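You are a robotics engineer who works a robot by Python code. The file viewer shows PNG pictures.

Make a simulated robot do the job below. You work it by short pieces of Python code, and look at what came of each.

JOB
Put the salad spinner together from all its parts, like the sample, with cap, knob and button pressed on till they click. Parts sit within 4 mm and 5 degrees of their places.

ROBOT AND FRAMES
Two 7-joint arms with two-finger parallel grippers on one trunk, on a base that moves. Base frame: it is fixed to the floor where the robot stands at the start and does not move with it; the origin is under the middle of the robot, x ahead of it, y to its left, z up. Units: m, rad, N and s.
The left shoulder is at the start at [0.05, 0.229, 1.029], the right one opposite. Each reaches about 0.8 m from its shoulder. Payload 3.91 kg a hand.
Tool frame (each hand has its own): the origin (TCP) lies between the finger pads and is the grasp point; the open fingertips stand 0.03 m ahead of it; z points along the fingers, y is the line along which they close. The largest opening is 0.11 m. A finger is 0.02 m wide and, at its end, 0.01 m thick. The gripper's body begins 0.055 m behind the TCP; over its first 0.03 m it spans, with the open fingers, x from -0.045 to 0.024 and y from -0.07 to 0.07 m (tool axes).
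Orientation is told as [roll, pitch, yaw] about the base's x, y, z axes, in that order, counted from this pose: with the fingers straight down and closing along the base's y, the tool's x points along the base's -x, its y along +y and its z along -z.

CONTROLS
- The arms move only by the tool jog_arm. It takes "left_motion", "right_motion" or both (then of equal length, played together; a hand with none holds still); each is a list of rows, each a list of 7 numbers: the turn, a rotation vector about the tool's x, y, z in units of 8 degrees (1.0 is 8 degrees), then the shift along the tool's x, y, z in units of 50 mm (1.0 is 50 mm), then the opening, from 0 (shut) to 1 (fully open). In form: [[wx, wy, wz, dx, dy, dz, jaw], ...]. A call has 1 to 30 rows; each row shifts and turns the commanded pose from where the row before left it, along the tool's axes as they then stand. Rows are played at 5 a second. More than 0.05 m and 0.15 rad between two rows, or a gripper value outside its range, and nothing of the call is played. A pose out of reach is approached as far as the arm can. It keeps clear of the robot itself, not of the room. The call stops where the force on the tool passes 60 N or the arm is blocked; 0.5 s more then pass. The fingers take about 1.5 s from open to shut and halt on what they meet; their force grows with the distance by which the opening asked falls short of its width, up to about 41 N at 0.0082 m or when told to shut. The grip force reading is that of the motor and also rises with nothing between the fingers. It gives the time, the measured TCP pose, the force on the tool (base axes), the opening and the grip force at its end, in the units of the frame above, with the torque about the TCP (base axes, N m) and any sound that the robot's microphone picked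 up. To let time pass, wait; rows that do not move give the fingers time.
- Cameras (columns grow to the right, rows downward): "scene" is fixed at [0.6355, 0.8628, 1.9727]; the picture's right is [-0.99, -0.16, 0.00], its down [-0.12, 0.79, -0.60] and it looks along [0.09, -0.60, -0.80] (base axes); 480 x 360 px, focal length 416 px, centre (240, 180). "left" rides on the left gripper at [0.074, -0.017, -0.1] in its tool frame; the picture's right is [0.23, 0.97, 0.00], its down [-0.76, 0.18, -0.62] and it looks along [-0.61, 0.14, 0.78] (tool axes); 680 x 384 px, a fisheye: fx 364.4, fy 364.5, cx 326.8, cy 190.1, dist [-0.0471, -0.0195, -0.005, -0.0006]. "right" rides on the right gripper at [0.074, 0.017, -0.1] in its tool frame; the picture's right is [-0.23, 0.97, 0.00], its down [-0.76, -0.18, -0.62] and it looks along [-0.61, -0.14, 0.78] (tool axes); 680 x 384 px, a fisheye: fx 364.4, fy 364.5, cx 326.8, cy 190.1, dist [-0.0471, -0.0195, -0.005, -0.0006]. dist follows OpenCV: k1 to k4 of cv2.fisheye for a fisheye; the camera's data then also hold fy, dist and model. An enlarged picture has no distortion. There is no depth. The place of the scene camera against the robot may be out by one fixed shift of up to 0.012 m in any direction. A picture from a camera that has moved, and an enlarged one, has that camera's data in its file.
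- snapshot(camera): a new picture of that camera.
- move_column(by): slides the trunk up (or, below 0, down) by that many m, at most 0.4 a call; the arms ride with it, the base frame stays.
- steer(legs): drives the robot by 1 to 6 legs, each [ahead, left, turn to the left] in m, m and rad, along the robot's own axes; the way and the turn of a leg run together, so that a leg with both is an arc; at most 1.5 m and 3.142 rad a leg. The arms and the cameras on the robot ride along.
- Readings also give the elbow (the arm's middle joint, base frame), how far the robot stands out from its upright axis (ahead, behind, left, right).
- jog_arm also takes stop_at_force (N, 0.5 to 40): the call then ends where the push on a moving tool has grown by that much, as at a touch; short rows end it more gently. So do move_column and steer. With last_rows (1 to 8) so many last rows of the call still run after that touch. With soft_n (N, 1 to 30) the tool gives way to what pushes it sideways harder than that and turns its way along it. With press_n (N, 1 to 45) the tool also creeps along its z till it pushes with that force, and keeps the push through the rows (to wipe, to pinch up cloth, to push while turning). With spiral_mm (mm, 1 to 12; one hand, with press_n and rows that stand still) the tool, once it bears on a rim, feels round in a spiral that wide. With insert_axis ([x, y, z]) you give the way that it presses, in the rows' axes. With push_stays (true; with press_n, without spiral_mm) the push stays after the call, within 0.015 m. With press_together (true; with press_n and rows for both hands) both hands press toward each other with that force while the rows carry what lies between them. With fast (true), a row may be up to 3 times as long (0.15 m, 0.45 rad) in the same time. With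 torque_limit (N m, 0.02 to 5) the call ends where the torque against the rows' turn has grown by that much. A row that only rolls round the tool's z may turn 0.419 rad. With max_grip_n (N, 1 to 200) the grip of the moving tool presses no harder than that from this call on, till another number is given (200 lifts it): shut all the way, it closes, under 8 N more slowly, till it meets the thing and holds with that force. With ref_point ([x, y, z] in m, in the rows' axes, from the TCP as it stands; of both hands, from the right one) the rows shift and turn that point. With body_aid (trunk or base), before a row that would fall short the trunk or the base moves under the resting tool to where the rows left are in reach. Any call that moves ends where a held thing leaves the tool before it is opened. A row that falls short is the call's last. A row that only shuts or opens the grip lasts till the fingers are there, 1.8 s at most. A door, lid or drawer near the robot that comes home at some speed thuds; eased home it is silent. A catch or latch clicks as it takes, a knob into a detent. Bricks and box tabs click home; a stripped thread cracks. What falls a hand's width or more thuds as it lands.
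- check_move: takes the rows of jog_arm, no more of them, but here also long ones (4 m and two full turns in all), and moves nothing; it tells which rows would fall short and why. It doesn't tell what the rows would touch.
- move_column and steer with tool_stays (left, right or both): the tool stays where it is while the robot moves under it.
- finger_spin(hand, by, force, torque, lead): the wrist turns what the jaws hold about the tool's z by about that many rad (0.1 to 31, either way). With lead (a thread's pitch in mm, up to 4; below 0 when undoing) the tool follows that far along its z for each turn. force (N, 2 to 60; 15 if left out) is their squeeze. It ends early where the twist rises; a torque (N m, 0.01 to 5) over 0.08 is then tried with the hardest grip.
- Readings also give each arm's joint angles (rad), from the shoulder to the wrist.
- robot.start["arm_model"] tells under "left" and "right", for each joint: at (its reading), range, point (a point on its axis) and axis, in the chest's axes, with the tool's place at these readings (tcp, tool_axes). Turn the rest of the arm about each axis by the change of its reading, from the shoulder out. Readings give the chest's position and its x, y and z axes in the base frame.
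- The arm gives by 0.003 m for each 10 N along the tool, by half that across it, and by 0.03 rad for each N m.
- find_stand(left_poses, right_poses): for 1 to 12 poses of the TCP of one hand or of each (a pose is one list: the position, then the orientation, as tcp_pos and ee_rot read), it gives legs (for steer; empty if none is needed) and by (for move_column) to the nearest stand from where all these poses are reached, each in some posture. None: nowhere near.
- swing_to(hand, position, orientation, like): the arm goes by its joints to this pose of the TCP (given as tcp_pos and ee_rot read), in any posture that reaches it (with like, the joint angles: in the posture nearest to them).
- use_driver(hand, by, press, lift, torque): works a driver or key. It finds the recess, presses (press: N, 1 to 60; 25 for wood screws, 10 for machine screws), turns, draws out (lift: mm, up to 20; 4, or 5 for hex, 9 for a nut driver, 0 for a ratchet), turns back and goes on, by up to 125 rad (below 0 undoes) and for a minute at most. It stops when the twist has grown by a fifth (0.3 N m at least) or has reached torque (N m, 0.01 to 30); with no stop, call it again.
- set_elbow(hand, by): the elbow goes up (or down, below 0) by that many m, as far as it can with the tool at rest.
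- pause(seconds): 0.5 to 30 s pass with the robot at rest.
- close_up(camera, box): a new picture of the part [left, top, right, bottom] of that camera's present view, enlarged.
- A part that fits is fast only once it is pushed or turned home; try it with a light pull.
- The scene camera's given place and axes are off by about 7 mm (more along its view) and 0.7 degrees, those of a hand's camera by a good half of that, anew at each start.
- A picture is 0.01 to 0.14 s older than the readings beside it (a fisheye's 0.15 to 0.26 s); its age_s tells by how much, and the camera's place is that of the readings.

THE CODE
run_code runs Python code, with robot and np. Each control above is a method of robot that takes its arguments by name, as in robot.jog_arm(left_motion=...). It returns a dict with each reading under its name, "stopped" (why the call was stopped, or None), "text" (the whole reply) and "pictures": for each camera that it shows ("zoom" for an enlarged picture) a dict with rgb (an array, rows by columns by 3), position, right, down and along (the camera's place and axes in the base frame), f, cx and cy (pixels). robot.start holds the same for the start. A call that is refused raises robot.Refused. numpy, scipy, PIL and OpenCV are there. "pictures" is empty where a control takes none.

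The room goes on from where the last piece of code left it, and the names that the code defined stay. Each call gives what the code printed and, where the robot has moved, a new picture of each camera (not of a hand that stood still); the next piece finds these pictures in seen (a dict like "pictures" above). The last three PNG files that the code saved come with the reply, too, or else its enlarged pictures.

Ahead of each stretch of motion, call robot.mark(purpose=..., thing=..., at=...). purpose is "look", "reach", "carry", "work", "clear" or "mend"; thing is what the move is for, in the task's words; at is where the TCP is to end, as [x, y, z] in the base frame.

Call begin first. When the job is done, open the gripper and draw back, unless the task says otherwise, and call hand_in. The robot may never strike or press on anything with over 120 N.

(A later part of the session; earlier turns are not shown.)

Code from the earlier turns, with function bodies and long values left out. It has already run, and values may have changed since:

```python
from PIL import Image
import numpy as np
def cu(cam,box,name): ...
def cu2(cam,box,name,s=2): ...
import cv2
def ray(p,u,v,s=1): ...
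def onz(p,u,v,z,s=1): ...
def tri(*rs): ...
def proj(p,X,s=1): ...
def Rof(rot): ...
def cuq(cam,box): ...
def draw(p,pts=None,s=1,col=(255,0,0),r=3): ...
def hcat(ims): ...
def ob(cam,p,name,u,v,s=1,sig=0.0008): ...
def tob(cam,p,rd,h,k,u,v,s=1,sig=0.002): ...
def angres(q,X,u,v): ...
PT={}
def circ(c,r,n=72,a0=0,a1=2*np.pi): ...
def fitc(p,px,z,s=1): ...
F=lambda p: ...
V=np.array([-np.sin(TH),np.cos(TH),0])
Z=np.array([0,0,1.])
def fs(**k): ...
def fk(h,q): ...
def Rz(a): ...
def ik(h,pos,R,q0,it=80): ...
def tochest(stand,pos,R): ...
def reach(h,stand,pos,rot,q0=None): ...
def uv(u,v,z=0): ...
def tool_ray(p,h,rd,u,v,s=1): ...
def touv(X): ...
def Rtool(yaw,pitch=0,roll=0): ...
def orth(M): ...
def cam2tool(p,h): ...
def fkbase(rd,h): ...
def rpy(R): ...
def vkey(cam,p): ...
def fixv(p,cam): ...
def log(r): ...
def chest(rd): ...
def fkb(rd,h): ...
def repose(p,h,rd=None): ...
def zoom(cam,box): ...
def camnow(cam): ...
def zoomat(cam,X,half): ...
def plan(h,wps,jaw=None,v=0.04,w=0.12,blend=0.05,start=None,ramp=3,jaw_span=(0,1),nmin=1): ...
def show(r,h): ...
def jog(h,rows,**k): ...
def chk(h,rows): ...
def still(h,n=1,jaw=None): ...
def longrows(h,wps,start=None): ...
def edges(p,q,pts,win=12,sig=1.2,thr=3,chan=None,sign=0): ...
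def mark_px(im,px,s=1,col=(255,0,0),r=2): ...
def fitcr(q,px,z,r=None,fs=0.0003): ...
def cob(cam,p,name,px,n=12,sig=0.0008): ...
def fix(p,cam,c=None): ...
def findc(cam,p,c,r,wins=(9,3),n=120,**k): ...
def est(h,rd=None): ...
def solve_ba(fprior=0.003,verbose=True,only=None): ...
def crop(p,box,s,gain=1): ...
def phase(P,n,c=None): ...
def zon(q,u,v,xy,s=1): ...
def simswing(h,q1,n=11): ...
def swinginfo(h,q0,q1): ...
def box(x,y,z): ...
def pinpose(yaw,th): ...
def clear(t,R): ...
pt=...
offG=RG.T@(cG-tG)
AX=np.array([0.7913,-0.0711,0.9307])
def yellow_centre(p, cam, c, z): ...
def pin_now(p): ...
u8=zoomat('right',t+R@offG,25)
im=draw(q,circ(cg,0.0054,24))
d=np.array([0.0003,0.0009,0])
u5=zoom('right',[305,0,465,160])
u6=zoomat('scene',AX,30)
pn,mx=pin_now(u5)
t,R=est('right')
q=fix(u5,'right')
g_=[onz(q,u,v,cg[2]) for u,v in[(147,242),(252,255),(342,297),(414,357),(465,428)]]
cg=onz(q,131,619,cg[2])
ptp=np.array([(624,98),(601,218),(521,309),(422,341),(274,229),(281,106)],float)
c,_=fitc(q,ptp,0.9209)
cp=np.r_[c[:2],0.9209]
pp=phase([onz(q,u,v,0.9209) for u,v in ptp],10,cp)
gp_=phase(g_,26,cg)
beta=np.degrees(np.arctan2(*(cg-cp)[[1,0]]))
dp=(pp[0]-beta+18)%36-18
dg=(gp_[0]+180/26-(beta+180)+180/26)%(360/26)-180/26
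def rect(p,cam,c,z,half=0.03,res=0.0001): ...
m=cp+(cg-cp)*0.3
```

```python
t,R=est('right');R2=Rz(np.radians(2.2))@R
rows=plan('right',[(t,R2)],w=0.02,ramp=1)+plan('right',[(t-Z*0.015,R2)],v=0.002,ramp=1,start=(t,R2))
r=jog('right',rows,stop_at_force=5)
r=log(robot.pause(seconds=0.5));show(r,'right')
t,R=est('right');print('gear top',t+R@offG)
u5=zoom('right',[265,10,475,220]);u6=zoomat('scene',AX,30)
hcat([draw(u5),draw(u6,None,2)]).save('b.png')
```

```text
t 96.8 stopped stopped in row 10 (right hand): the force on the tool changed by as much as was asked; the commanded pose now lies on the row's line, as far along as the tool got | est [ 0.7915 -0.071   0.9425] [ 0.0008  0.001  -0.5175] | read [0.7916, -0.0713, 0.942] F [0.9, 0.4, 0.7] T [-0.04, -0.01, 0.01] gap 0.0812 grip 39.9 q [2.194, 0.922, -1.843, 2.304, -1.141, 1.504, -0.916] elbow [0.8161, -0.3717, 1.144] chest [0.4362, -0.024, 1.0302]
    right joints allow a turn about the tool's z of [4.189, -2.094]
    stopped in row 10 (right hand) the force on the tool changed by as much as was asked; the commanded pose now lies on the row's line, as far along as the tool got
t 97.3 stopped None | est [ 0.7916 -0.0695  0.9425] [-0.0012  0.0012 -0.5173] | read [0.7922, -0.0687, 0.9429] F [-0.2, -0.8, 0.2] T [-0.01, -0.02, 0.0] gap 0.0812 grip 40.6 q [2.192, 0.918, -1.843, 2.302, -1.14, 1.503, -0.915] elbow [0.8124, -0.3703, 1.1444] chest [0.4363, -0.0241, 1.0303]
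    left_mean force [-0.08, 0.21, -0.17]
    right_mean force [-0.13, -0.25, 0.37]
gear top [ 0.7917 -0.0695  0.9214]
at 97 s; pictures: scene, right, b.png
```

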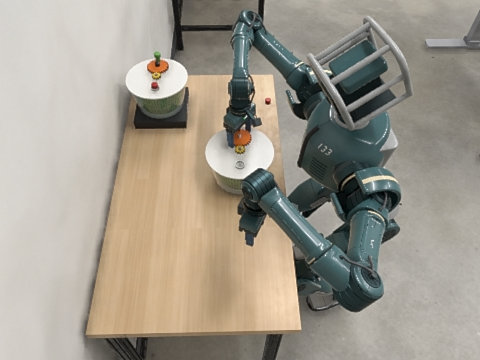

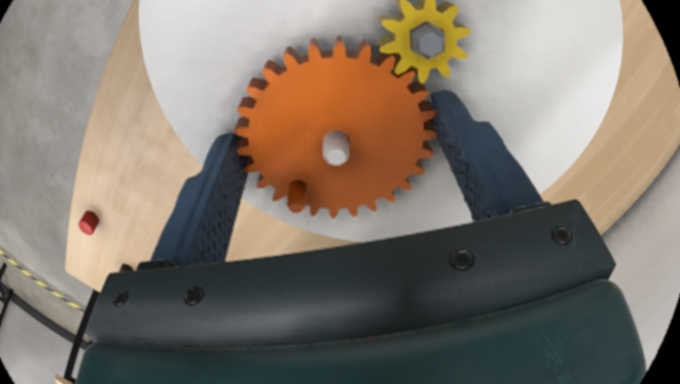

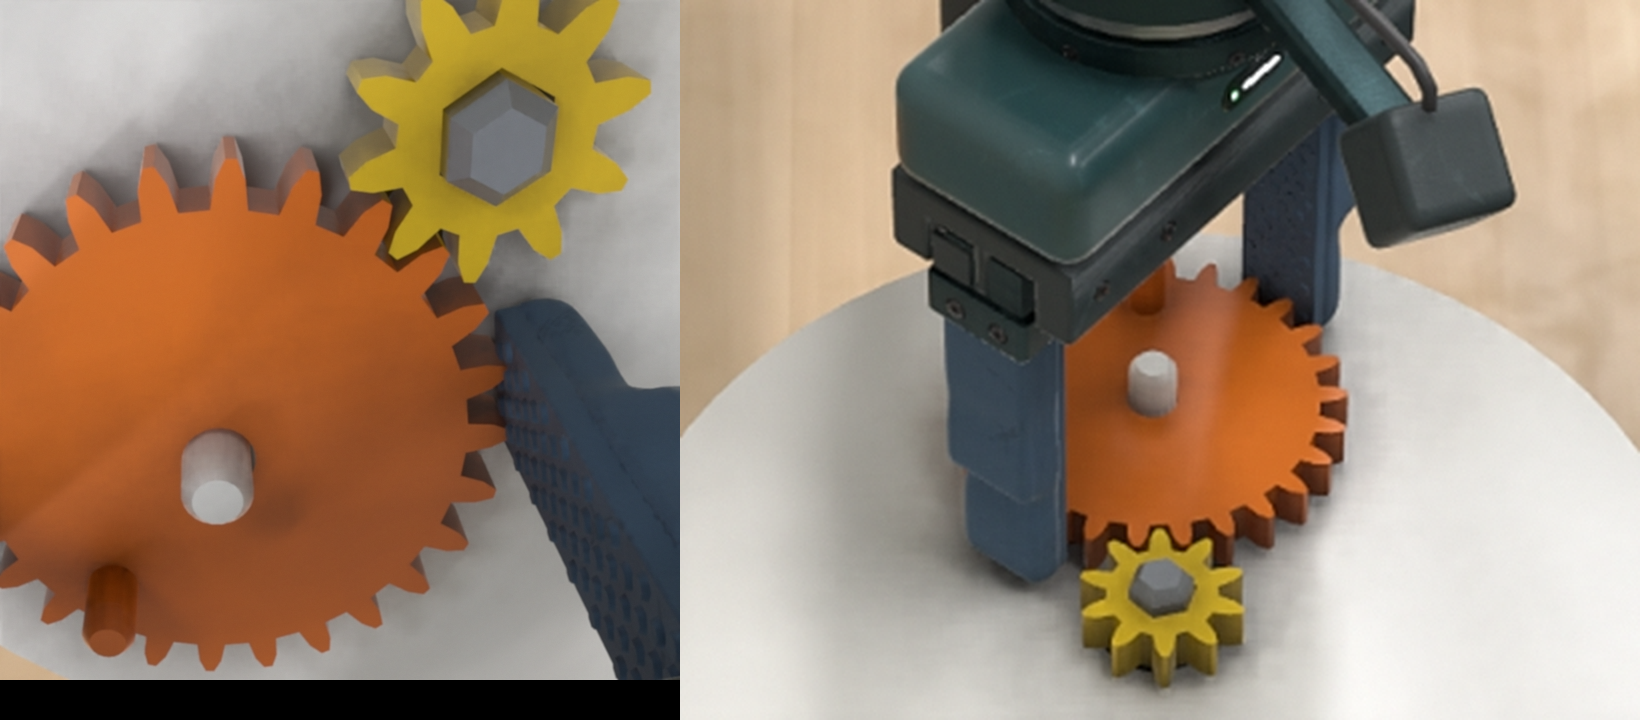

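```python
t,R=est('right');q=fix(u5,'right');uG=u5
print('axle top',onz(q,217,499,0.9312),'crank top',onz(q,108,641,0.9351),'scene axle',onz(F(u6),1153-680,362,0.931,2))
CAP=PT['cap'].copy();KN=PT['knob'].copy();BT=PT['button'].copy();print(CAP,KN,BT)
Rc=Rtool(-0.55)
gc=np.r_[CAP[:2],0.8125]
wp=[(t+Z*0.06,R),(gc+np.array([0,0.08,0.17]),Rc),(gc+Z*0.07,Rc),(gc+Z*0.025,Rc)]
rows=plan('right',wp,jaw=0.04,v=0.035,blend=0.04,jaw_span=(0.25,0.8));chk('right',rows)
up=lambda p,z:np.r_[p[:2],z]
for X,Y in((CAP,AX),(KN,AX-V*0.028),(BT,PT['ring2'])):
    chk('right',longrows('right',[(t+Z*0.06,R),(up(X,0.97),Rc),(up(X,0.812),Rc),(up(X,0.97),Rc),(up(Y,1.01),Rc),(up(Y,0.945),Rc)]))
```

```text
axle top [ 0.7915 -0.0699  0.9312] crank top [ 0.7973 -0.0965  0.9351] scene axle [ 0.792  -0.0709  0.931 ]
[ 0.8076 -0.454   0.7933] [ 0.865  -0.4809  0.8146] [ 0.7296 -0.4056  0.7971]
17 rows: right hand would fall short: row 8, 9, 10, 11, 12 (row 8: joint 6 at its end (1 is at the shoulder); short by 0.02 m and 0.0 rad; another posture of the arm reaches the last pose; with body_aid the robot looks for a place from which the rows are in reach)
6 rows: every row is in reach
6 rows: every row is in reach
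6 rows: every row is in reach
at 97 s; pictures: scene
```

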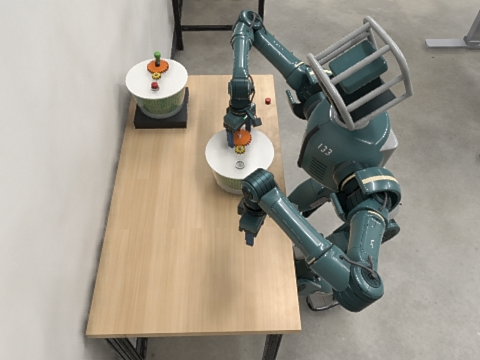

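```python
t,R=est('right')
robot.mark(purpose='clear',thing='big gear',at=(t+Z*0.07).tolist())
r=jog('right',still('right',1,0.094))
r=log(robot.move_column(by=0.07));show(r,'right')
t,R=est('right')
robot.mark(purpose='reach',thing='cap',at=gc.tolist())
wp=[(np.array([0.83,-0.2,0.985]),Rc),(gc+Z*0.08,Rc),(gc+Z*0.022,Rc)]
rows=plan('right',wp,jaw=0.04,v=0.035,blend=0.04,jaw_span=(0.1,0.8));res=robot.check_move(right_motion=rows)['text'];print(res)
if 'every row' in res:
    r=jog('right',rows+still('right',2,0.04))
    v1=zoomat('right',CAP,55);v2=zoomat('scene',AX,30);v3=zoomat('right',KN,55)
    hcat([draw(fix(v1,'right'),[CAP]),draw(fix(v3,'right'),[KN])]).save('a.png');draw(v2,None,2).save('b.png')
```

```text
t 97.9 stopped None | est [ 0.7916 -0.0694  0.9426] [-0.0012  0.001  -0.5174] | read [0.7922, -0.0686, 0.9429] F [-0.3, -0.5, -0.1] T [-0.03, -0.02, 0.02] gap 0.0938 grip 0.1 q [2.192, 0.918, -1.843, 2.302, -1.14, 1.503, -0.915] elbow [0.8124, -0.3703, 1.1444] chest [0.4363, -0.024, 1.0303]
    left_mean force [0.56, 0.11, 0.14]
    right_mean force [-0.13, -0.17, -0.1]
    right joints allow a turn about the tool's z of [4.189, -2.094]
t 99.4 stopped None | est [ 0.7911 -0.07    1.0118] [-0.0012  0.0013 -0.518 ] | read [0.7906, -0.0702, 1.0115] F [-0.2, 0.0, 0.8] T [-0.02, -0.02, 0.01] gap 0.0938 grip 0.1 q [2.196, 0.918, -1.845, 2.302, -1.138, 1.503, -0.915] elbow [0.8152, -0.3692, 1.2147] chest [0.4356, -0.0245, 1.0987]
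every row is in reach
t 103.0 stopped None | est [ 0.8083 -0.4544  0.8344] [-0.0004 -0.0034 -0.547 ] | read [0.8084, -0.4543, 0.8343] F [0.3, 0.4, 0.0] T [-0.02, -0.01, -0.03] gap 0.0401 grip 0.0 q [1.822, 2.22, -1.946, 2.075, -1.791, 1.492, -2.311] elbow [0.5157, -0.5174, 1.0496] chest [0.4361, -0.0251, 1.1021]
    left_mean force [0.06, -0.51, 0.08]
    right_mean force [0.19, 0.01, -0.05]
    right joints allow a turn about the tool's z of [5.411, -0.698]
at 103 s; pictures: scene, right, left, a.png, b.png
```

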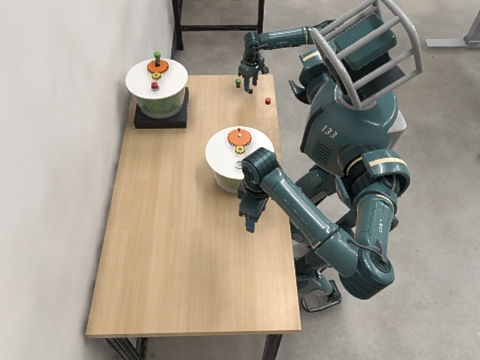

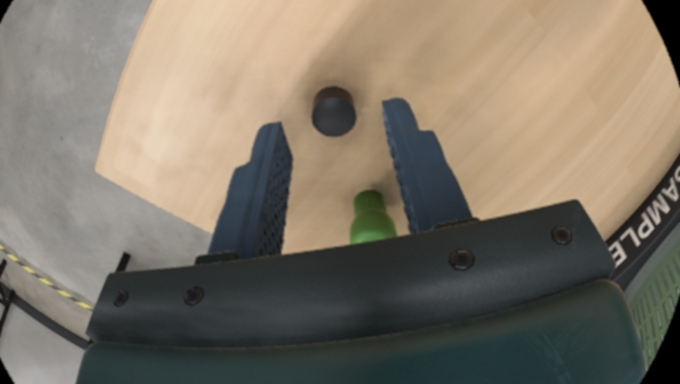

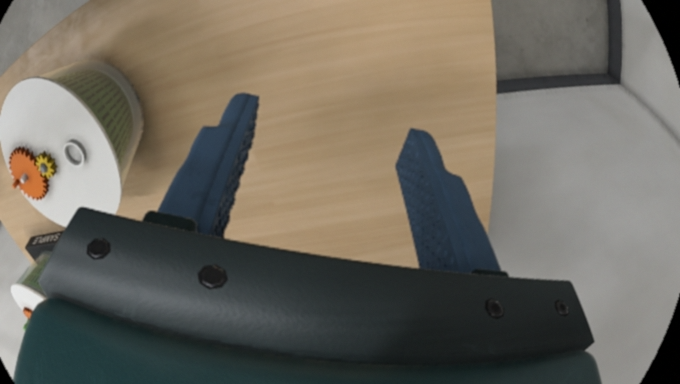

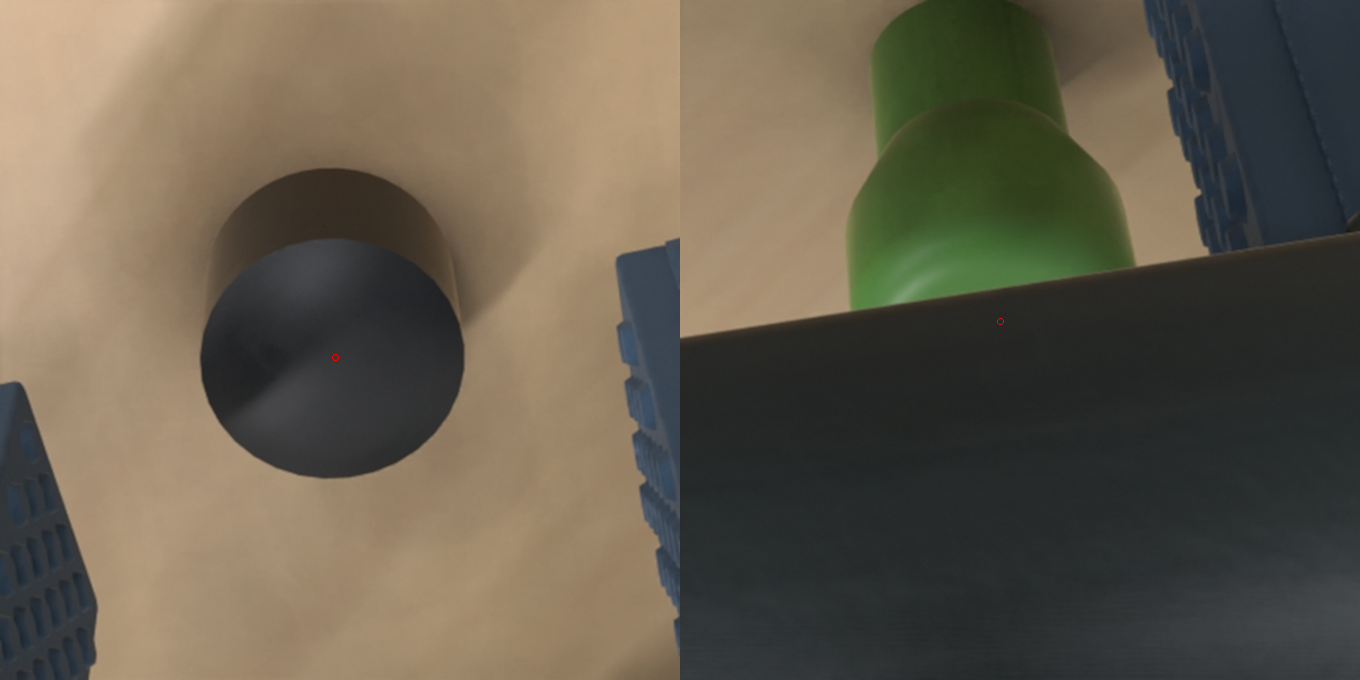

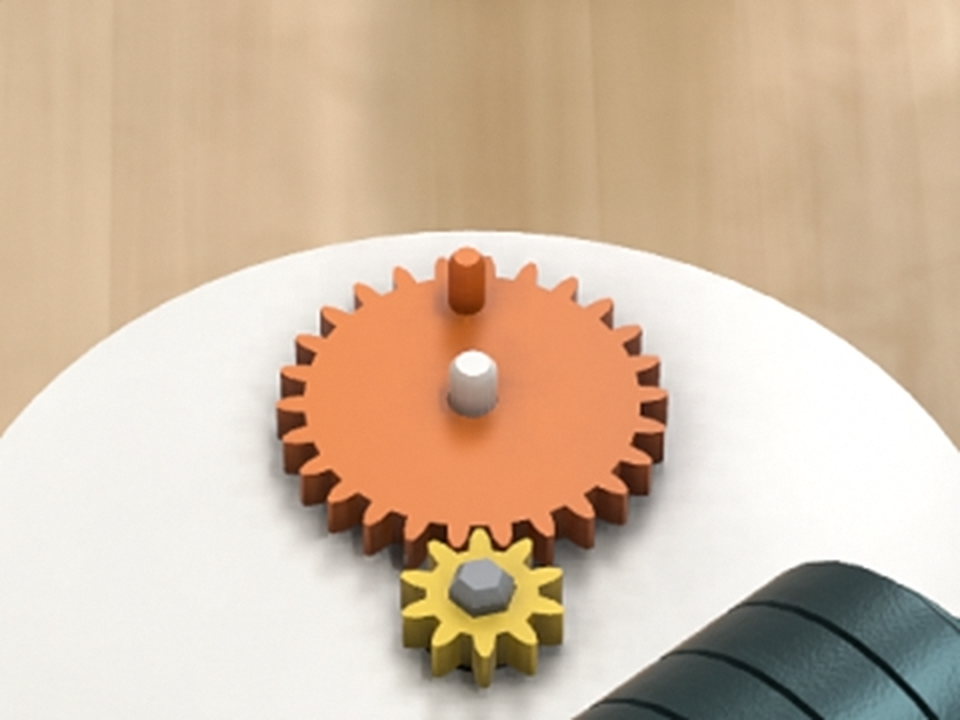

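```python
q=fix(v1,'right');c,_=fitc(q,[(201,358),(464,356),(332,239),(333,478)],0.793);print('cap',c,'foot z',zon(q,331,168,onz(q,332,239,0.793)))
vL=zoom('left',[0,140,90,210]);vL2=zoom('left',[0,158,48,206])
t,R=est('right');gc=np.array([c[0],c[1],0.8125])
r=jog('right',plan('right',[(gc,Rc)],v=0.005,ramp=1,jaw=0.03),stop_at_force=4)
r=jog('right',still('right',2,0.0),max_grip_n=200)
tC,RC=est('right');v4=zoom('right',[280,70,400,190])
hcat([draw(v4),draw(vL2)]).save('a.png')
```

```text
cap [ 0.8079 -0.4547  0.01  ] foot z 0.779998451884106
t 104.4 stopped None | est [ 0.808  -0.4541  0.8138] [ 0.0085  0.0033 -0.5457] | read [0.8079, -0.4546, 0.8135] F [0.3, 0.1, 0.4] T [0.02, 0.0, -0.02] gap 0.0301 grip 0.0 q [1.815, 2.21, -2.012, 2.051, -1.806, 1.421, -2.314] elbow [0.5184, -0.5209, 1.0508] chest [0.4361, -0.0251, 1.1021]
    right joints allow a turn about the tool's z of [5.585, -0.698]
t 105.4 stopped None | est [ 0.808  -0.4544  0.8136] [ 0.0077  0.0024 -0.5454] | read [0.8078, -0.4547, 0.8133] F [-0.7, 0.1, 0.2] T [0.01, 0.0, -0.01] gap 0.0189 grip 40.9 q [1.815, 2.21, -2.012, 2.051, -1.808, 1.421, -2.314] elbow [0.5184, -0.5209, 1.0508] chest [0.4361, -0.0251, 1.1021]
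    left_mean force [0.08, -0.09, -0.09]
    right_mean force [-0.19, 0.11, -0.22]
    right joints allow a turn about the tool's z of [5.585, -0.698]
at 105 s; pictures: scene, right, a.png
```

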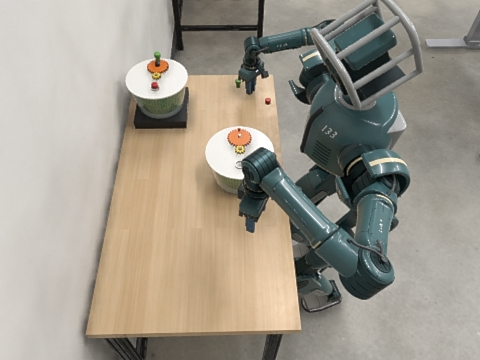

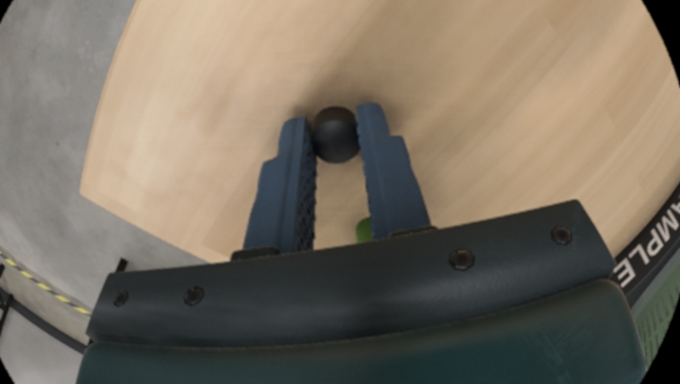

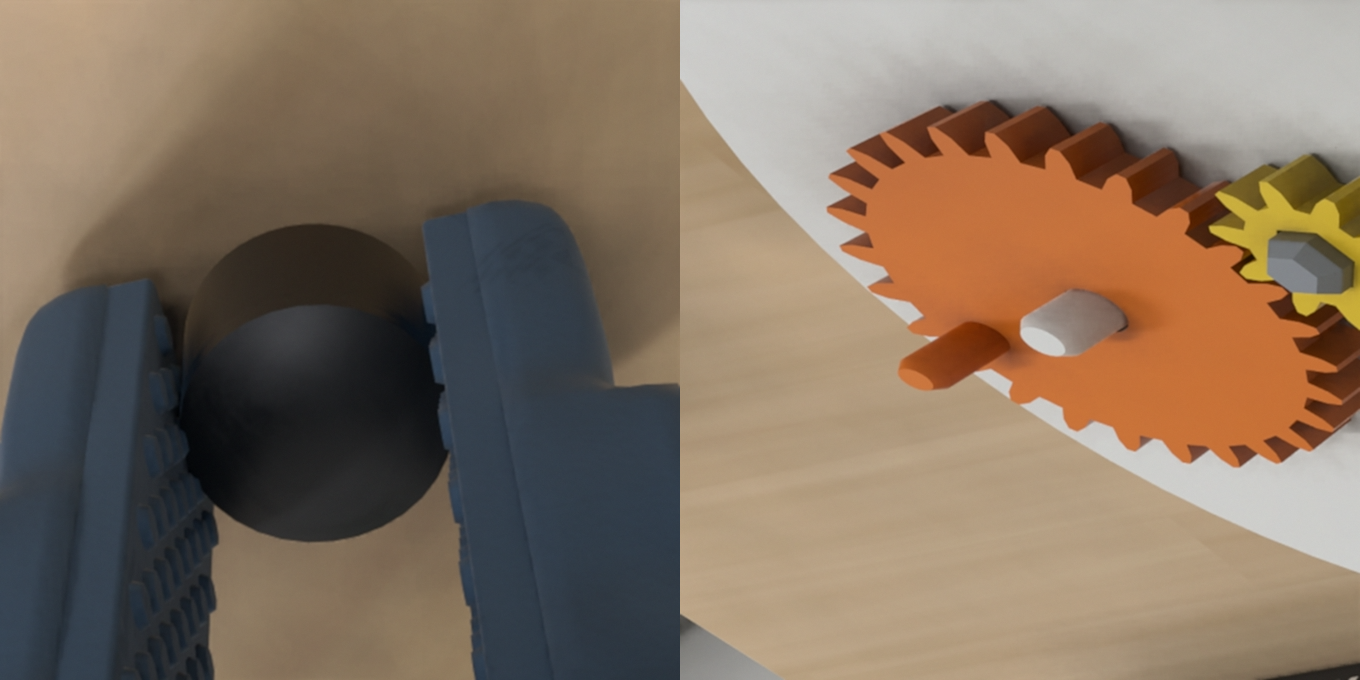

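```python
q=fix(v4,'right');cpx=[(317,305),(316,542),(215,345),(410,335),(230,514),(405,512)];c,e_=fitc(q,cpx,0.793);print(c,e_)
offC=RC.T@(np.r_[c[:2],0.780]-tC);offCt=RC.T@(np.r_[c[:2],0.793]-tC);print(offC)
print('tri axle',tri(ray(fix(vL2,'left'),1046-680,341),ray(F(v2),473,364,2)),'crank',tri(ray(fix(vL2,'left'),916-680,378),ray(F(v2),466,258,2)))
pn,mx=pin_now(uG);AX=onz(fix(uG,'right'),217,499,0.9312);AXrel=AX-pn;print(pn,mx,AX,AXrel)
AX=np.array([0.7917,-0.0706,0.931])
Rq=Rz(-0.75-rpy(RC)[2])@RC
tg=AX+Z*0.006-Rq@offC
robot.mark(purpose='carry',thing='cap',at=(tg-Z*0.015).tolist())
rows=plan('right',[(tC+Z*0.09,RC),(np.array([0.83,-0.2,0.995]),Rq),(tg+Z*0.025,Rq),(tg+Z*0.004,Rq)],v=0.035,blend=0.04)+plan('right',[(tg,Rq)],v=0.002,ramp=1,start=(tg+Z*0.004,Rq))
res=robot.check_move(right_motion=rows)['text'];print(res)
if 'every row' in res:
    r=jog('right',rows+still('right',2));print(tg)
    t,R=est('right');v5=zoom('right',[260,0,470,200]);pn,mx=pin_now(v5);print('cap foot',t+R@offC,'axle',pn+AXrel,mx)
    vL2=zoom('left',[0,158,48,206]);v2=zoomat('scene',AX,30)
    draw(fix(v5,'right'),[pn+AXrel,t+R@offCt],1.5).save('a.png');hcat([draw(fix(vL2,'left'),[AX+Z*k*0.005 for k in range(-2,5)]),draw(F(v2),[AX+Z*k*0.005 for k in range(-2,5)],2)]).save('b.png')
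```

```text
[ 0.8081 -0.4543  0.01  ] 0.00010578474761942756
[-0.0002 -0.0001  0.0336]
tri axle (array([ 0.7917, -0.0678,  0.9336]), [np.float64(0.00019404383473291904), np.float64(0.00019404383473305985)]) crank (array([ 0.7974, -0.0946,  0.9371]), [np.float64(0.00011226139345580516), np.float64(0.00011226139345576061)])
[ 0.7809 -0.0168  0.9209] 0.9600908160209656 [ 0.7915 -0.0699  0.9312] [ 0.0107 -0.0531  0.0103]
every row is in reach
t 109.9 stopped None | est [ 0.7936 -0.0714  0.9684] [ 0.0044 -0.001  -0.7536] | read [0.7937, -0.0714, 0.9683] F [0.7, -0.4, 0.7] T [0.02, -0.01, 0.0] gap 0.0189 grip 40.8 q [1.82, 0.96, -1.602, 2.349, -1.351, 1.592, -0.607] elbow [0.8339, -0.3699, 1.1496] chest [0.4369, -0.0238, 1.1001]
    left_mean force [0.27, -0.11, 0.13]
    right_mean force [0.54, -0.07, -0.08]
    right joints allow a turn about the tool's z of [3.665, -2.443]
[ 0.7915 -0.0707  0.9706]
cap foot [ 0.7938 -0.0715  0.9348] axle [ 0.7913 -0.0706  0.9312] 0.7864234447479248
at 110 s; pictures: scene, right, a.png, b.png
```

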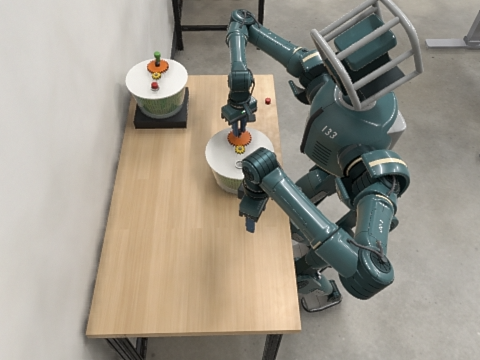

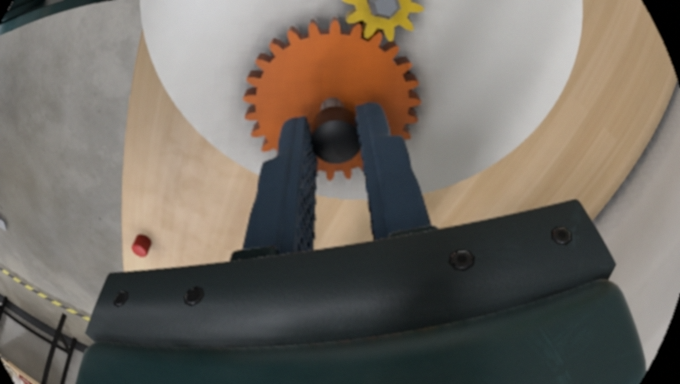

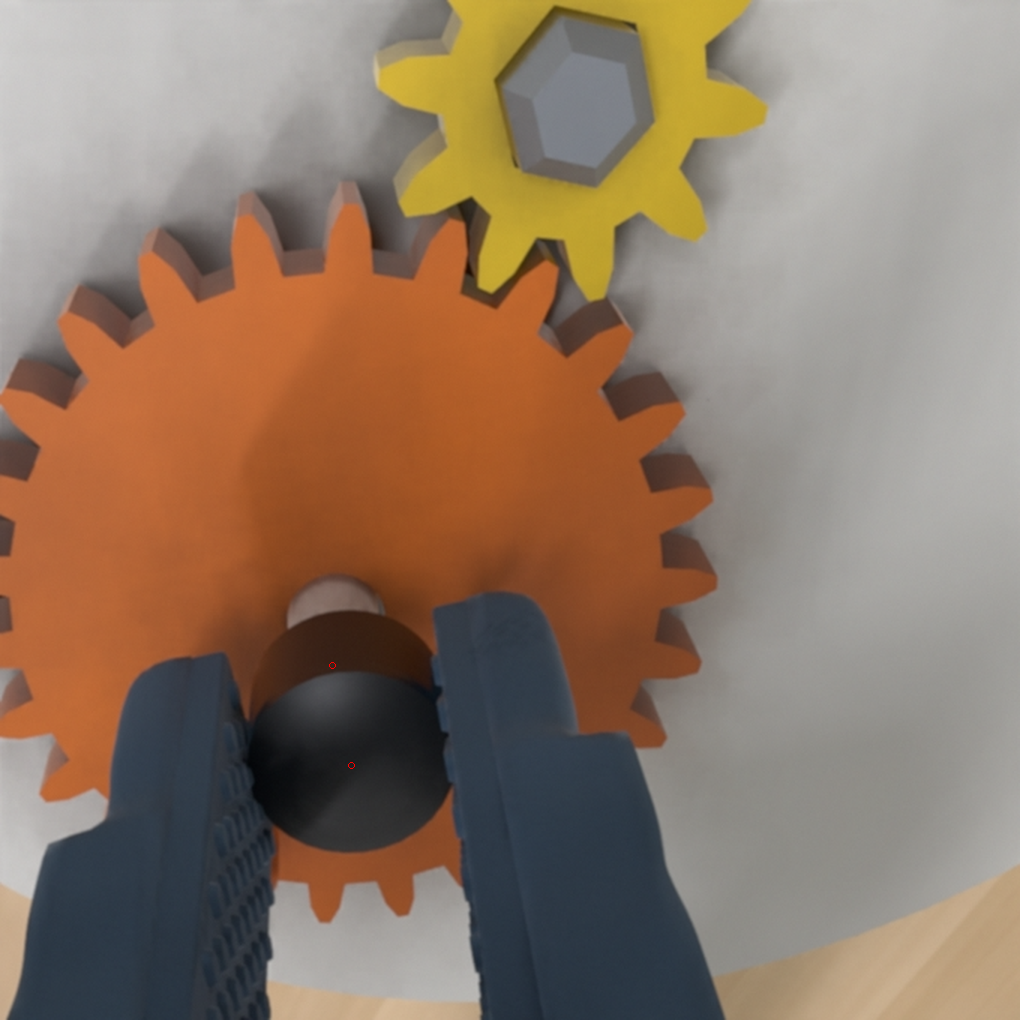

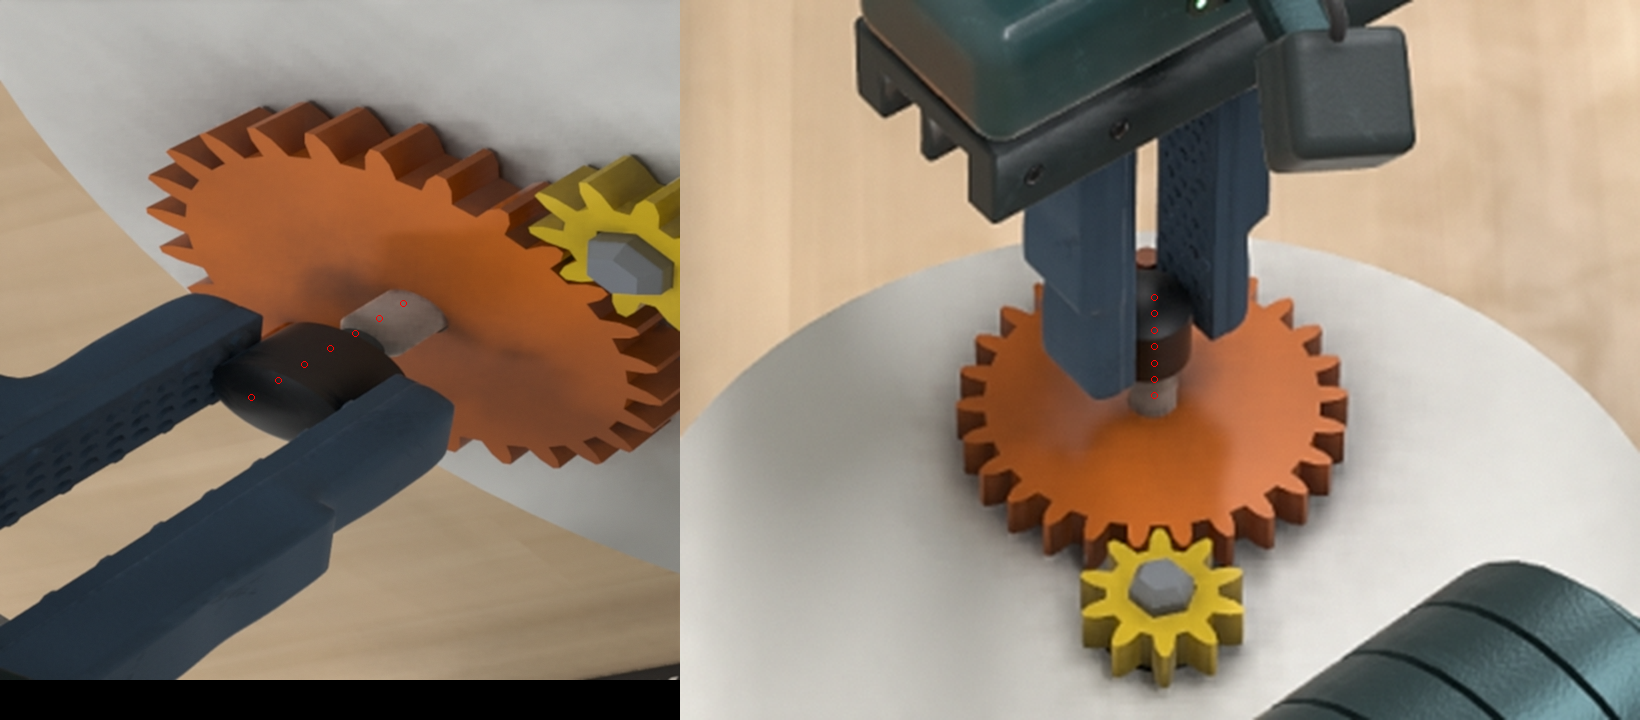

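```python
t,R=est('right');q=fix(v5,'right')
gt=np.array([(350,203),(457,219),(553,264),(629,329),(683,408),(712,494),(717,581),(699,669),(660,745),(405,916),(326,922),(45,798),(62,319),(146,255),(244,215)],float)/1.5
for z in(0.919,0.9205,0.922): print(z,fitc(q,gt,z))
c,_=fitc(q,gt,0.9205);cg=np.r_[c[:2],0.9205]
REFG=(rect(v5,'right',cg+[-0.008,0.035,0],0.9205,0.016),cg.copy())
def gear_now(p):
    cur=rect(p,'right',REFG[1]+[-0.008,0.035,0],0.9205,0.021);m=cv2.matchTemplate(cur,REFG[0],cv2.TM_CCOEFF_NORMED);_,mx,_,l=cv2.minMaxLoc(m)
    return REFG[1]+np.array([l[0]-50,50-l[1],0])*0.0001,mx
d=np.r_[(cg-(t+R@offC))[:2],0];print(d,gear_now(v5))
r=jog('right',plan('right',[(t+d*0.85-Z*0.002,R)],v=0.0015,ramp=1)+still('right',2))
t,R=est('right');v6=zoom('right',[260,0,470,200]);gn,mx=gear_now(v6);print('offset',t+R@offC-gn,mx)
vL2=zoom('left',[0,158,48,206]);v2=zoomat('scene',AX,30)
hcat([draw(vL2),draw(v2,None,2)]).save('b.png')
```

```text
0.919 (array([ 0.7922, -0.0709,  0.0418]), np.float64(0.0002954491772695425))
0.9205 (array([ 0.7918, -0.0704,  0.0414]), np.float64(0.00029253219656452667))
0.922 (array([ 0.7913, -0.0698,  0.041 ]), np.float64(0.0002896152158509968))
[-0.0021  0.0012  0.    ] (array([ 0.7918, -0.0704,  0.9205]), 1.0)
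t 110.8 stopped None | est [ 0.7923 -0.07    0.9669] [ 0.0053 -0.0008 -0.7534] | read [0.7921, -0.0707, 0.9666] F [-0.4, -0.2, -0.4] T [-0.02, -0.01, 0.03] gap 0.0189 grip 40.7 q [1.817, 0.953, -1.604, 2.351, -1.356, 1.587, -0.599] elbow [0.8394, -0.3702, 1.1464] chest [0.4369, -0.0238, 1.1001]
    left_mean force [-0.71, -0.14, 0.14]
    right_mean force [-0.17, -0.23, 0.25]
    right joints allow a turn about the tool's z of [3.665, -2.443]
offset [0.0006 0.0005 0.0128] 0.9954279661178589
at 111 s; pictures: scene, b.png
```

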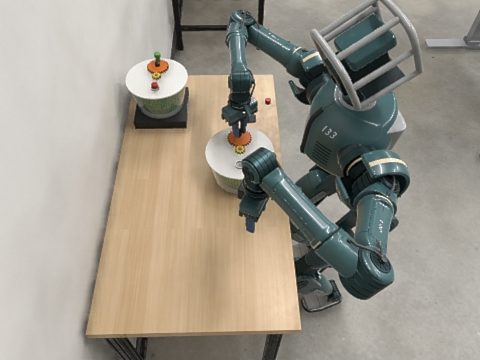

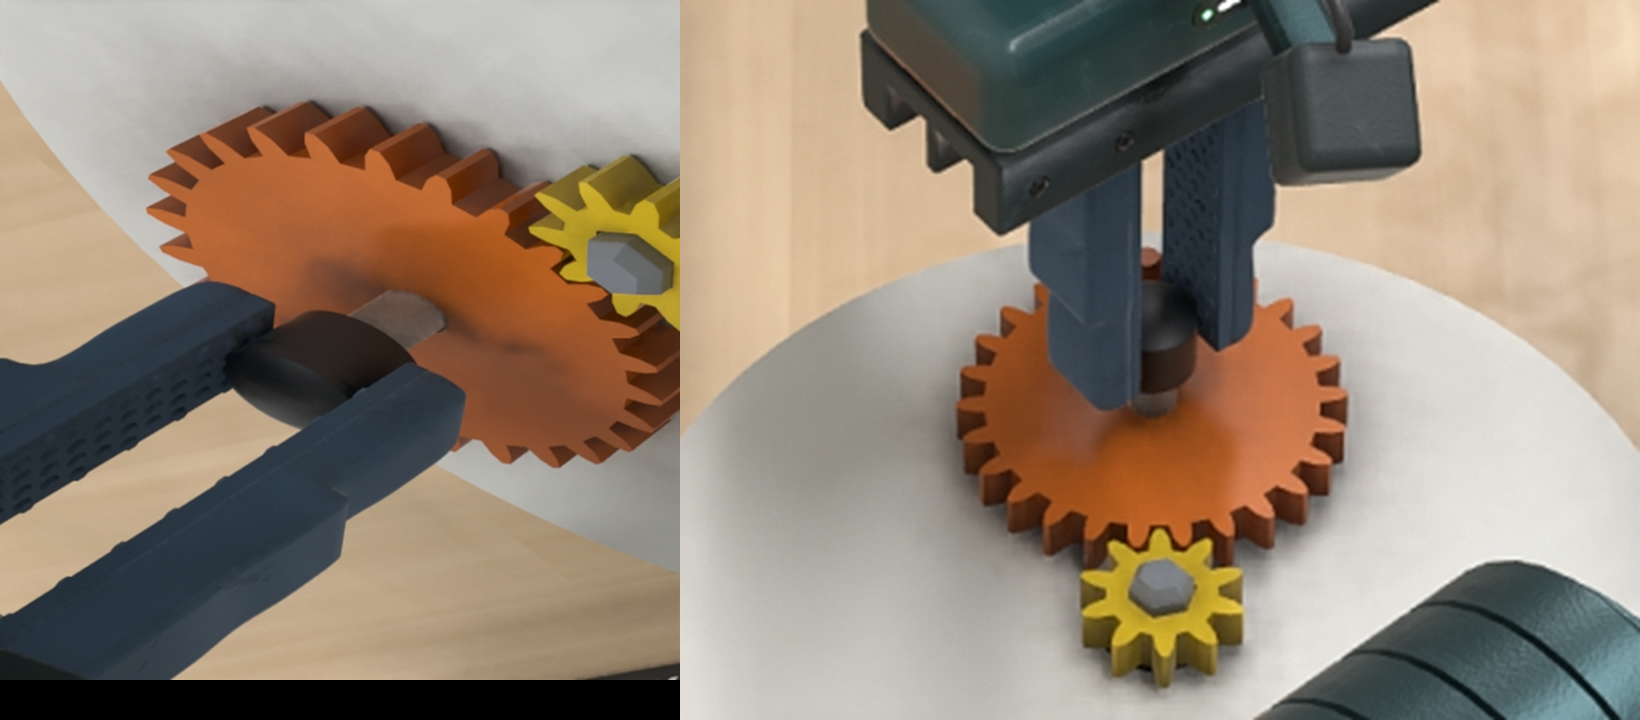

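```python
t,R=est('right');d=np.array([-0.0007,-0.0003,0])
r=jog('right',plan('right',[(t+d-Z*0.001,R),(t+d-Z*0.014,R)],v=0.0015,ramp=1,blend=0.0005),stop_at_force=6)
print(r['text'])
t,R=est('right');print('cap foot',t+R@offC)
v6=zoom('right',[260,0,470,200]);gn,mx=gear_now(v6);print('offset',t+R@offC-gn,mx)
vL2=zoom('left',[0,158,48,206]);v2=zoomat('scene',AX,30)
hcat([draw(vL2),draw(v2,None,2)]).save('b.png')
```

```text
t 113.3 stopped stopped in row 10 (right hand): the force on the tool changed by as much as was asked; the commanded pose now lies on the row's line, as far along as the tool got | est [ 0.7914 -0.0686  0.956 ] [ 0.0066 -0.0007 -0.7532] | read [0.7915, -0.0685, 0.9555] F [0.3, -0.5, 1.3] T [-0.02, 0.02, 0.02] gap 0.0189 grip 40.9 q [1.791, 0.951, -1.618, 2.361, -1.393, 1.569, -0.59] elbow [0.8398, -0.3658, 1.1418] chest [0.4368, -0.0239, 1.1]
    right joints allow a turn about the tool's z of [3.665, -2.443]
    stopped in row 10 (right hand) the force on the tool changed by as much as was asked; the commanded pose now lies on the row's line, as far along as the tool got
t: 113.3
left_tcp_pos: [0.685, 0.3283, 1.0898]
left_ee_rot: [-0.007, -0.001, -0.26]
left_wrist_force: [0.1, -0.2, 1.0]
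left_torque: [-0.02, 0.03, 0.03]
left_finger_gap: 0.059
left_grip_force: 0.1
left_joint angles: [2.131, 0.986, -1.62, 2.0, -1.1, 1.813, -2.726]
left_elbow: [0.4492, 0.4972, 1.1949]
right_tcp_pos: [0.7915, -0.0685, 0.9555]
right_ee_rot: [0.005, -0.001, -0.754]
right_wrist_force: [0.3, -0.5, 1.3]
right_torque: [-0.02, 0.02, 0.02]
right_finger_gap: 0.0189
right_grip_force: 40.9
right_joint angles: [1.791, 0.951, -1.618, 2.361, -1.393, 1.569, -0.59]
right_elbow: [0.8398, -0.3658, 1.1418]
right joints allow a turn about the tool's z of: [3.665, -2.443]
trunk travel left (down, up): [-0.32, 0.183]
robot x, y, heading: [0.4369, -0.0275, 0.393]
stands out: [0.418, 0.295, 0.538, 0.529]
chest position: [0.4368, -0.0239, 1.1]
chest axes: [[0.9244, 0.3815, 0.0001], [-0.3815, 0.9244, 0.0], [0.0, 0.0, 1.0]]
stopped in row 10 (right hand): the force on the tool changed by as much as was asked; the commanded pose now lies on the row's line, as far along as the tool got
cap foot [ 0.7916 -0.0687  0.9224]
offset [-0.0008  0.0003  0.0019] 0.932431161403656
at 113 s; pictures: scene, right, b.png
```

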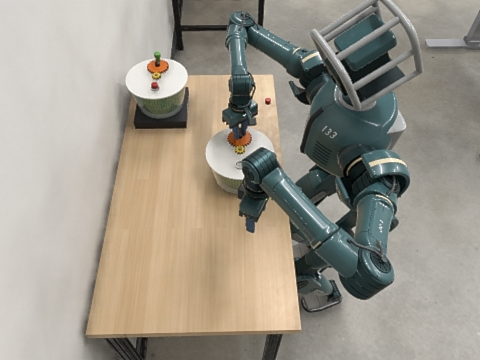

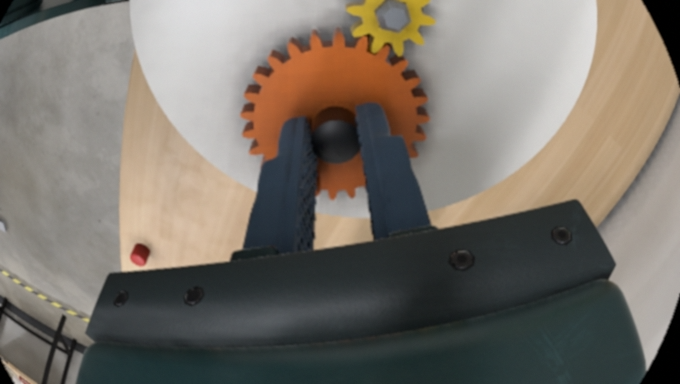

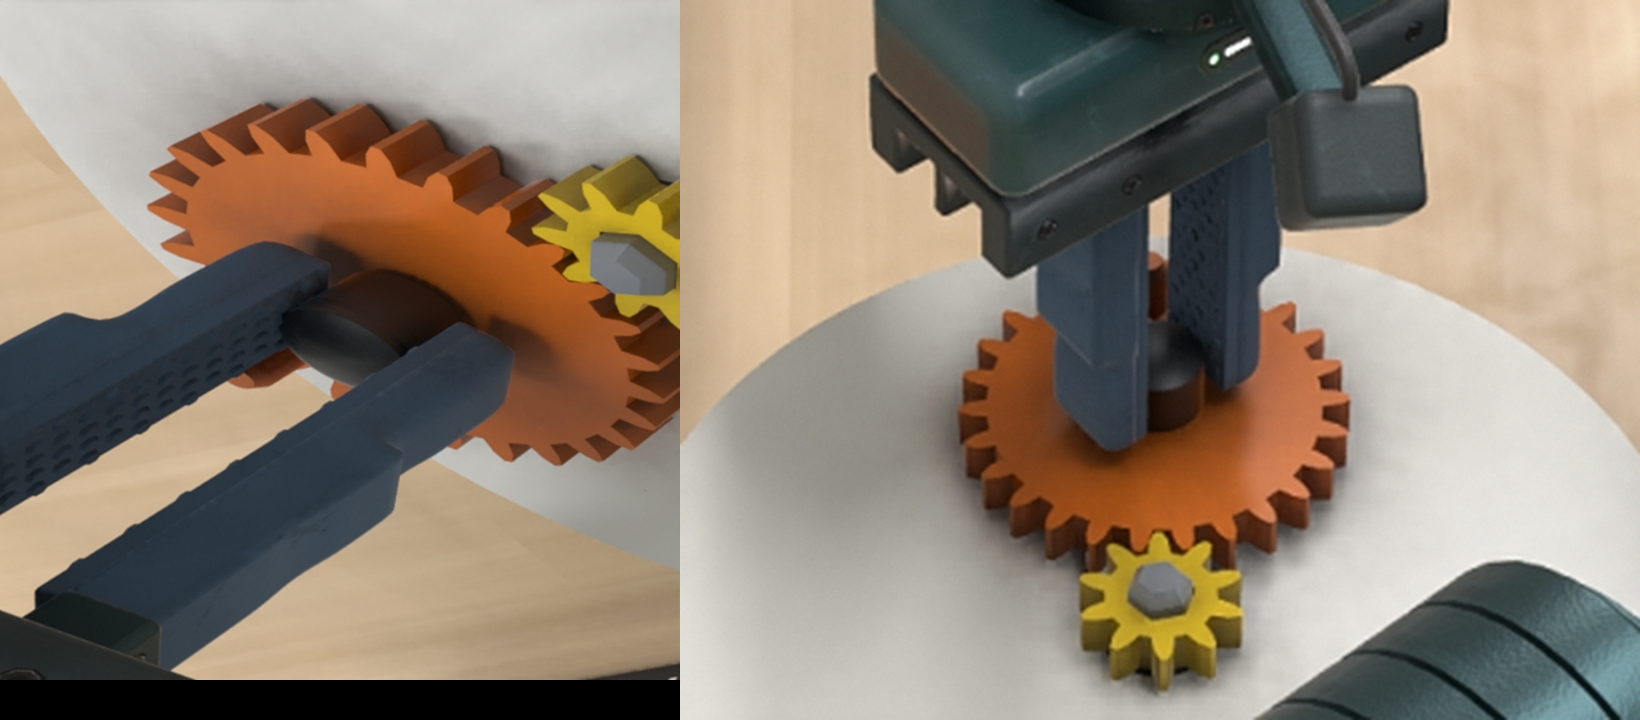

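```python
t,R=est('right')
robot.mark(purpose='work',thing='cap',at=(t-Z*0.002).tolist())
r=jog('right',still('right',6),press_n=22)
print(r['text'][-500:])
t,R=est('right');print('cap foot',t+R@offC)
v6=zoom('right',[280,70,400,190]);vL2=zoom('left',[0,158,48,206]);v2=zoomat('scene',AX,30)
hcat([draw(v6),draw(v2,None,2)]).save('b.png')
```

```text
t 114.7 stopped None | est [ 0.7921 -0.0699  0.9548] [ 0.0084 -0.0015 -0.7549] | read [0.7924, -0.0703, 0.9548] F [-0.2, -3.2, 21.2] T [-0.06, 0.09, 0.0] gap 0.0189 grip 40.8 q [1.784, 0.955, -1.618, 2.363, -1.401, 1.569, -0.59] elbow [0.8424, -0.3679, 1.1401] chest [0.4359, -0.0263, 1.0996]
    left_mean force [-0.06, 0.03, 0.12]
    right_mean force [-0.3, -2.32, 18.34]
    right joints allow a turn about the tool's z of [3.665, -2.443]
    heard snap
right_finger_gap: 0.0189
right_grip_force: 40.8
right_joint angles: [1.784, 0.955, -1.618, 2.363, -1.401, 1.569, -0.59]
right_elbow: [0.8424, -0.3679, 1.1401]
right joints allow a turn about the tool's z of: [3.665, -2.443]
trunk travel left (down, up): [-0.32, 0.183]
robot x, y, heading: [0.4369, -0.0275, 0.393]
stands out: [0.417, 0.295, 0.539, 0.53]
chest position: [0.4359, -0.0263, 1.0996]
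chest axes: [[0.9244, 0.3815, 0.0012], [-0.3815, 0.9244, -0.0003], [-0.0013, -0.0002, 1.0]]
heard: snap
cap foot [ 0.7924 -0.0699  0.9212]
at 115 s; pictures: scene, b.png
```

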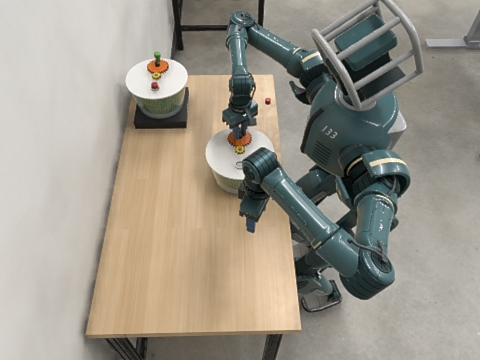

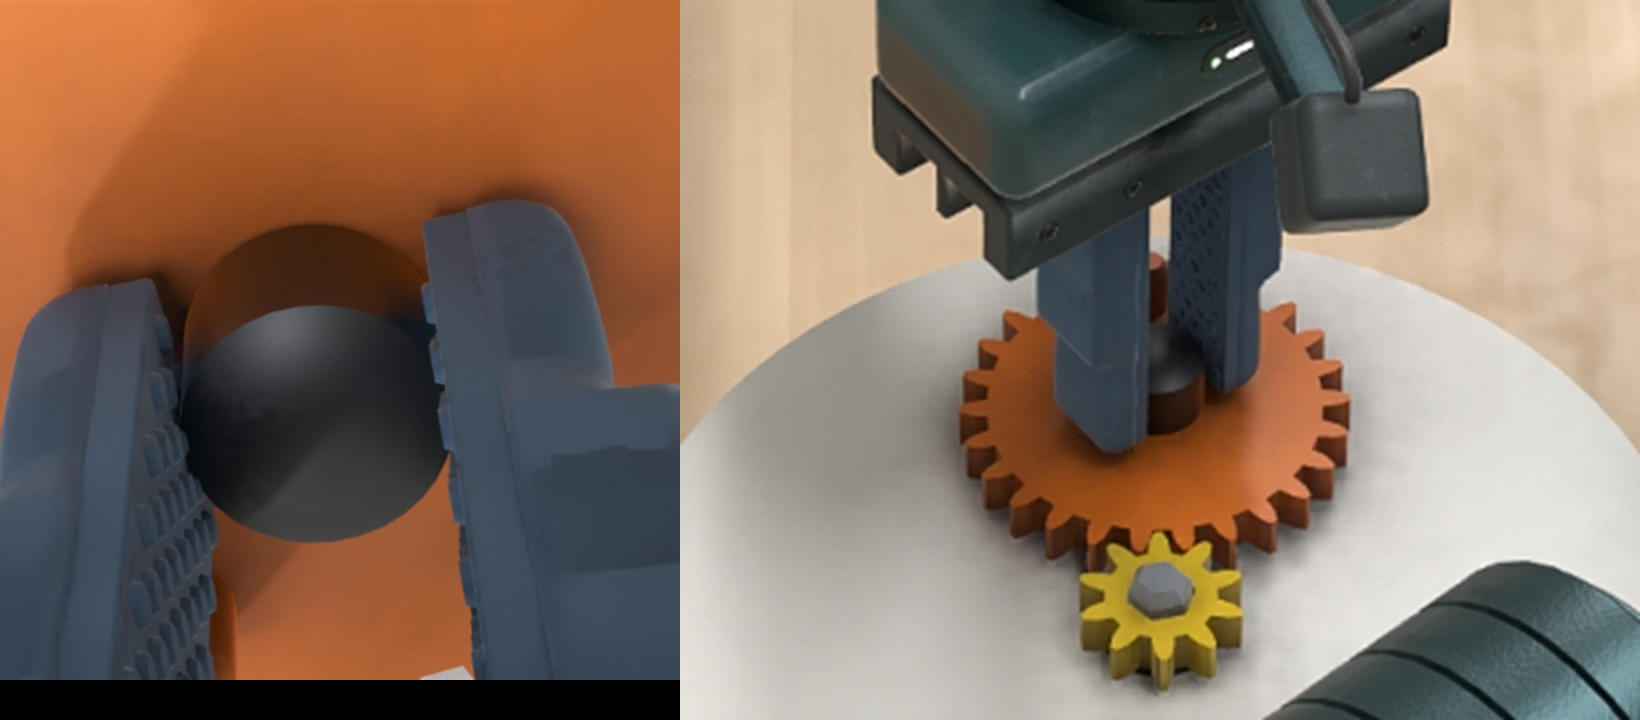

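```python
r=log(robot.pause(seconds=0.5));show(r,'right')
t,R=est('right');A_=zoom('right',[230,20,450,220]);L0=zoom('left',[0,158,48,206])
r=jog('right',plan('right',[(t+Z*0.002,R)],v=0.001,ramp=1)+still('right',3))
B_=zoom('right',[230,20,450,220]);L1=zoom('left',[0,158,48,206])
hcat([draw(A_),draw(B_)]).save('a.png');hcat([draw(L0),draw(L1)]).save('b.png')
```

```text
t 115.2 stopped None | est [ 0.7922 -0.07    0.9548] [ 0.0084 -0.0013 -0.7549] | read [0.7925, -0.0703, 0.9548] F [0.2, -3.3, 20.1] T [-0.1, 0.02, 0.03] gap 0.0189 grip 41.2 q [1.784, 0.955, -1.618, 2.363, -1.401, 1.569, -0.59] elbow [0.8424, -0.3679, 1.1401] chest [0.4359, -0.0263, 1.0996]
    left_mean force [0.15, -0.23, 0.34]
    right_mean force [0.1, -3.5, 20.15]
t 116.5 stopped None | est [ 0.792  -0.0701  0.9547] [ 0.0097  0.0011 -0.7541] | read [0.7925, -0.0704, 0.9548] F [-1.0, -0.5, 17.6] T [-0.04, 0.09, -0.01] gap 0.0189 grip 41.0 q [1.782, 0.958, -1.616, 2.365, -1.401, 1.567, -0.592] elbow [0.8385, -0.3693, 1.1382] chest [0.436, -0.026, 1.0996]
    left_mean force [-0.15, -0.34, -0.06]
    right_mean force [-0.48, -0.08, 17.53]
    right joints allow a turn about the tool's z of [3.665, -2.443]
at 117 s; pictures: scene, a.png, b.png
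```

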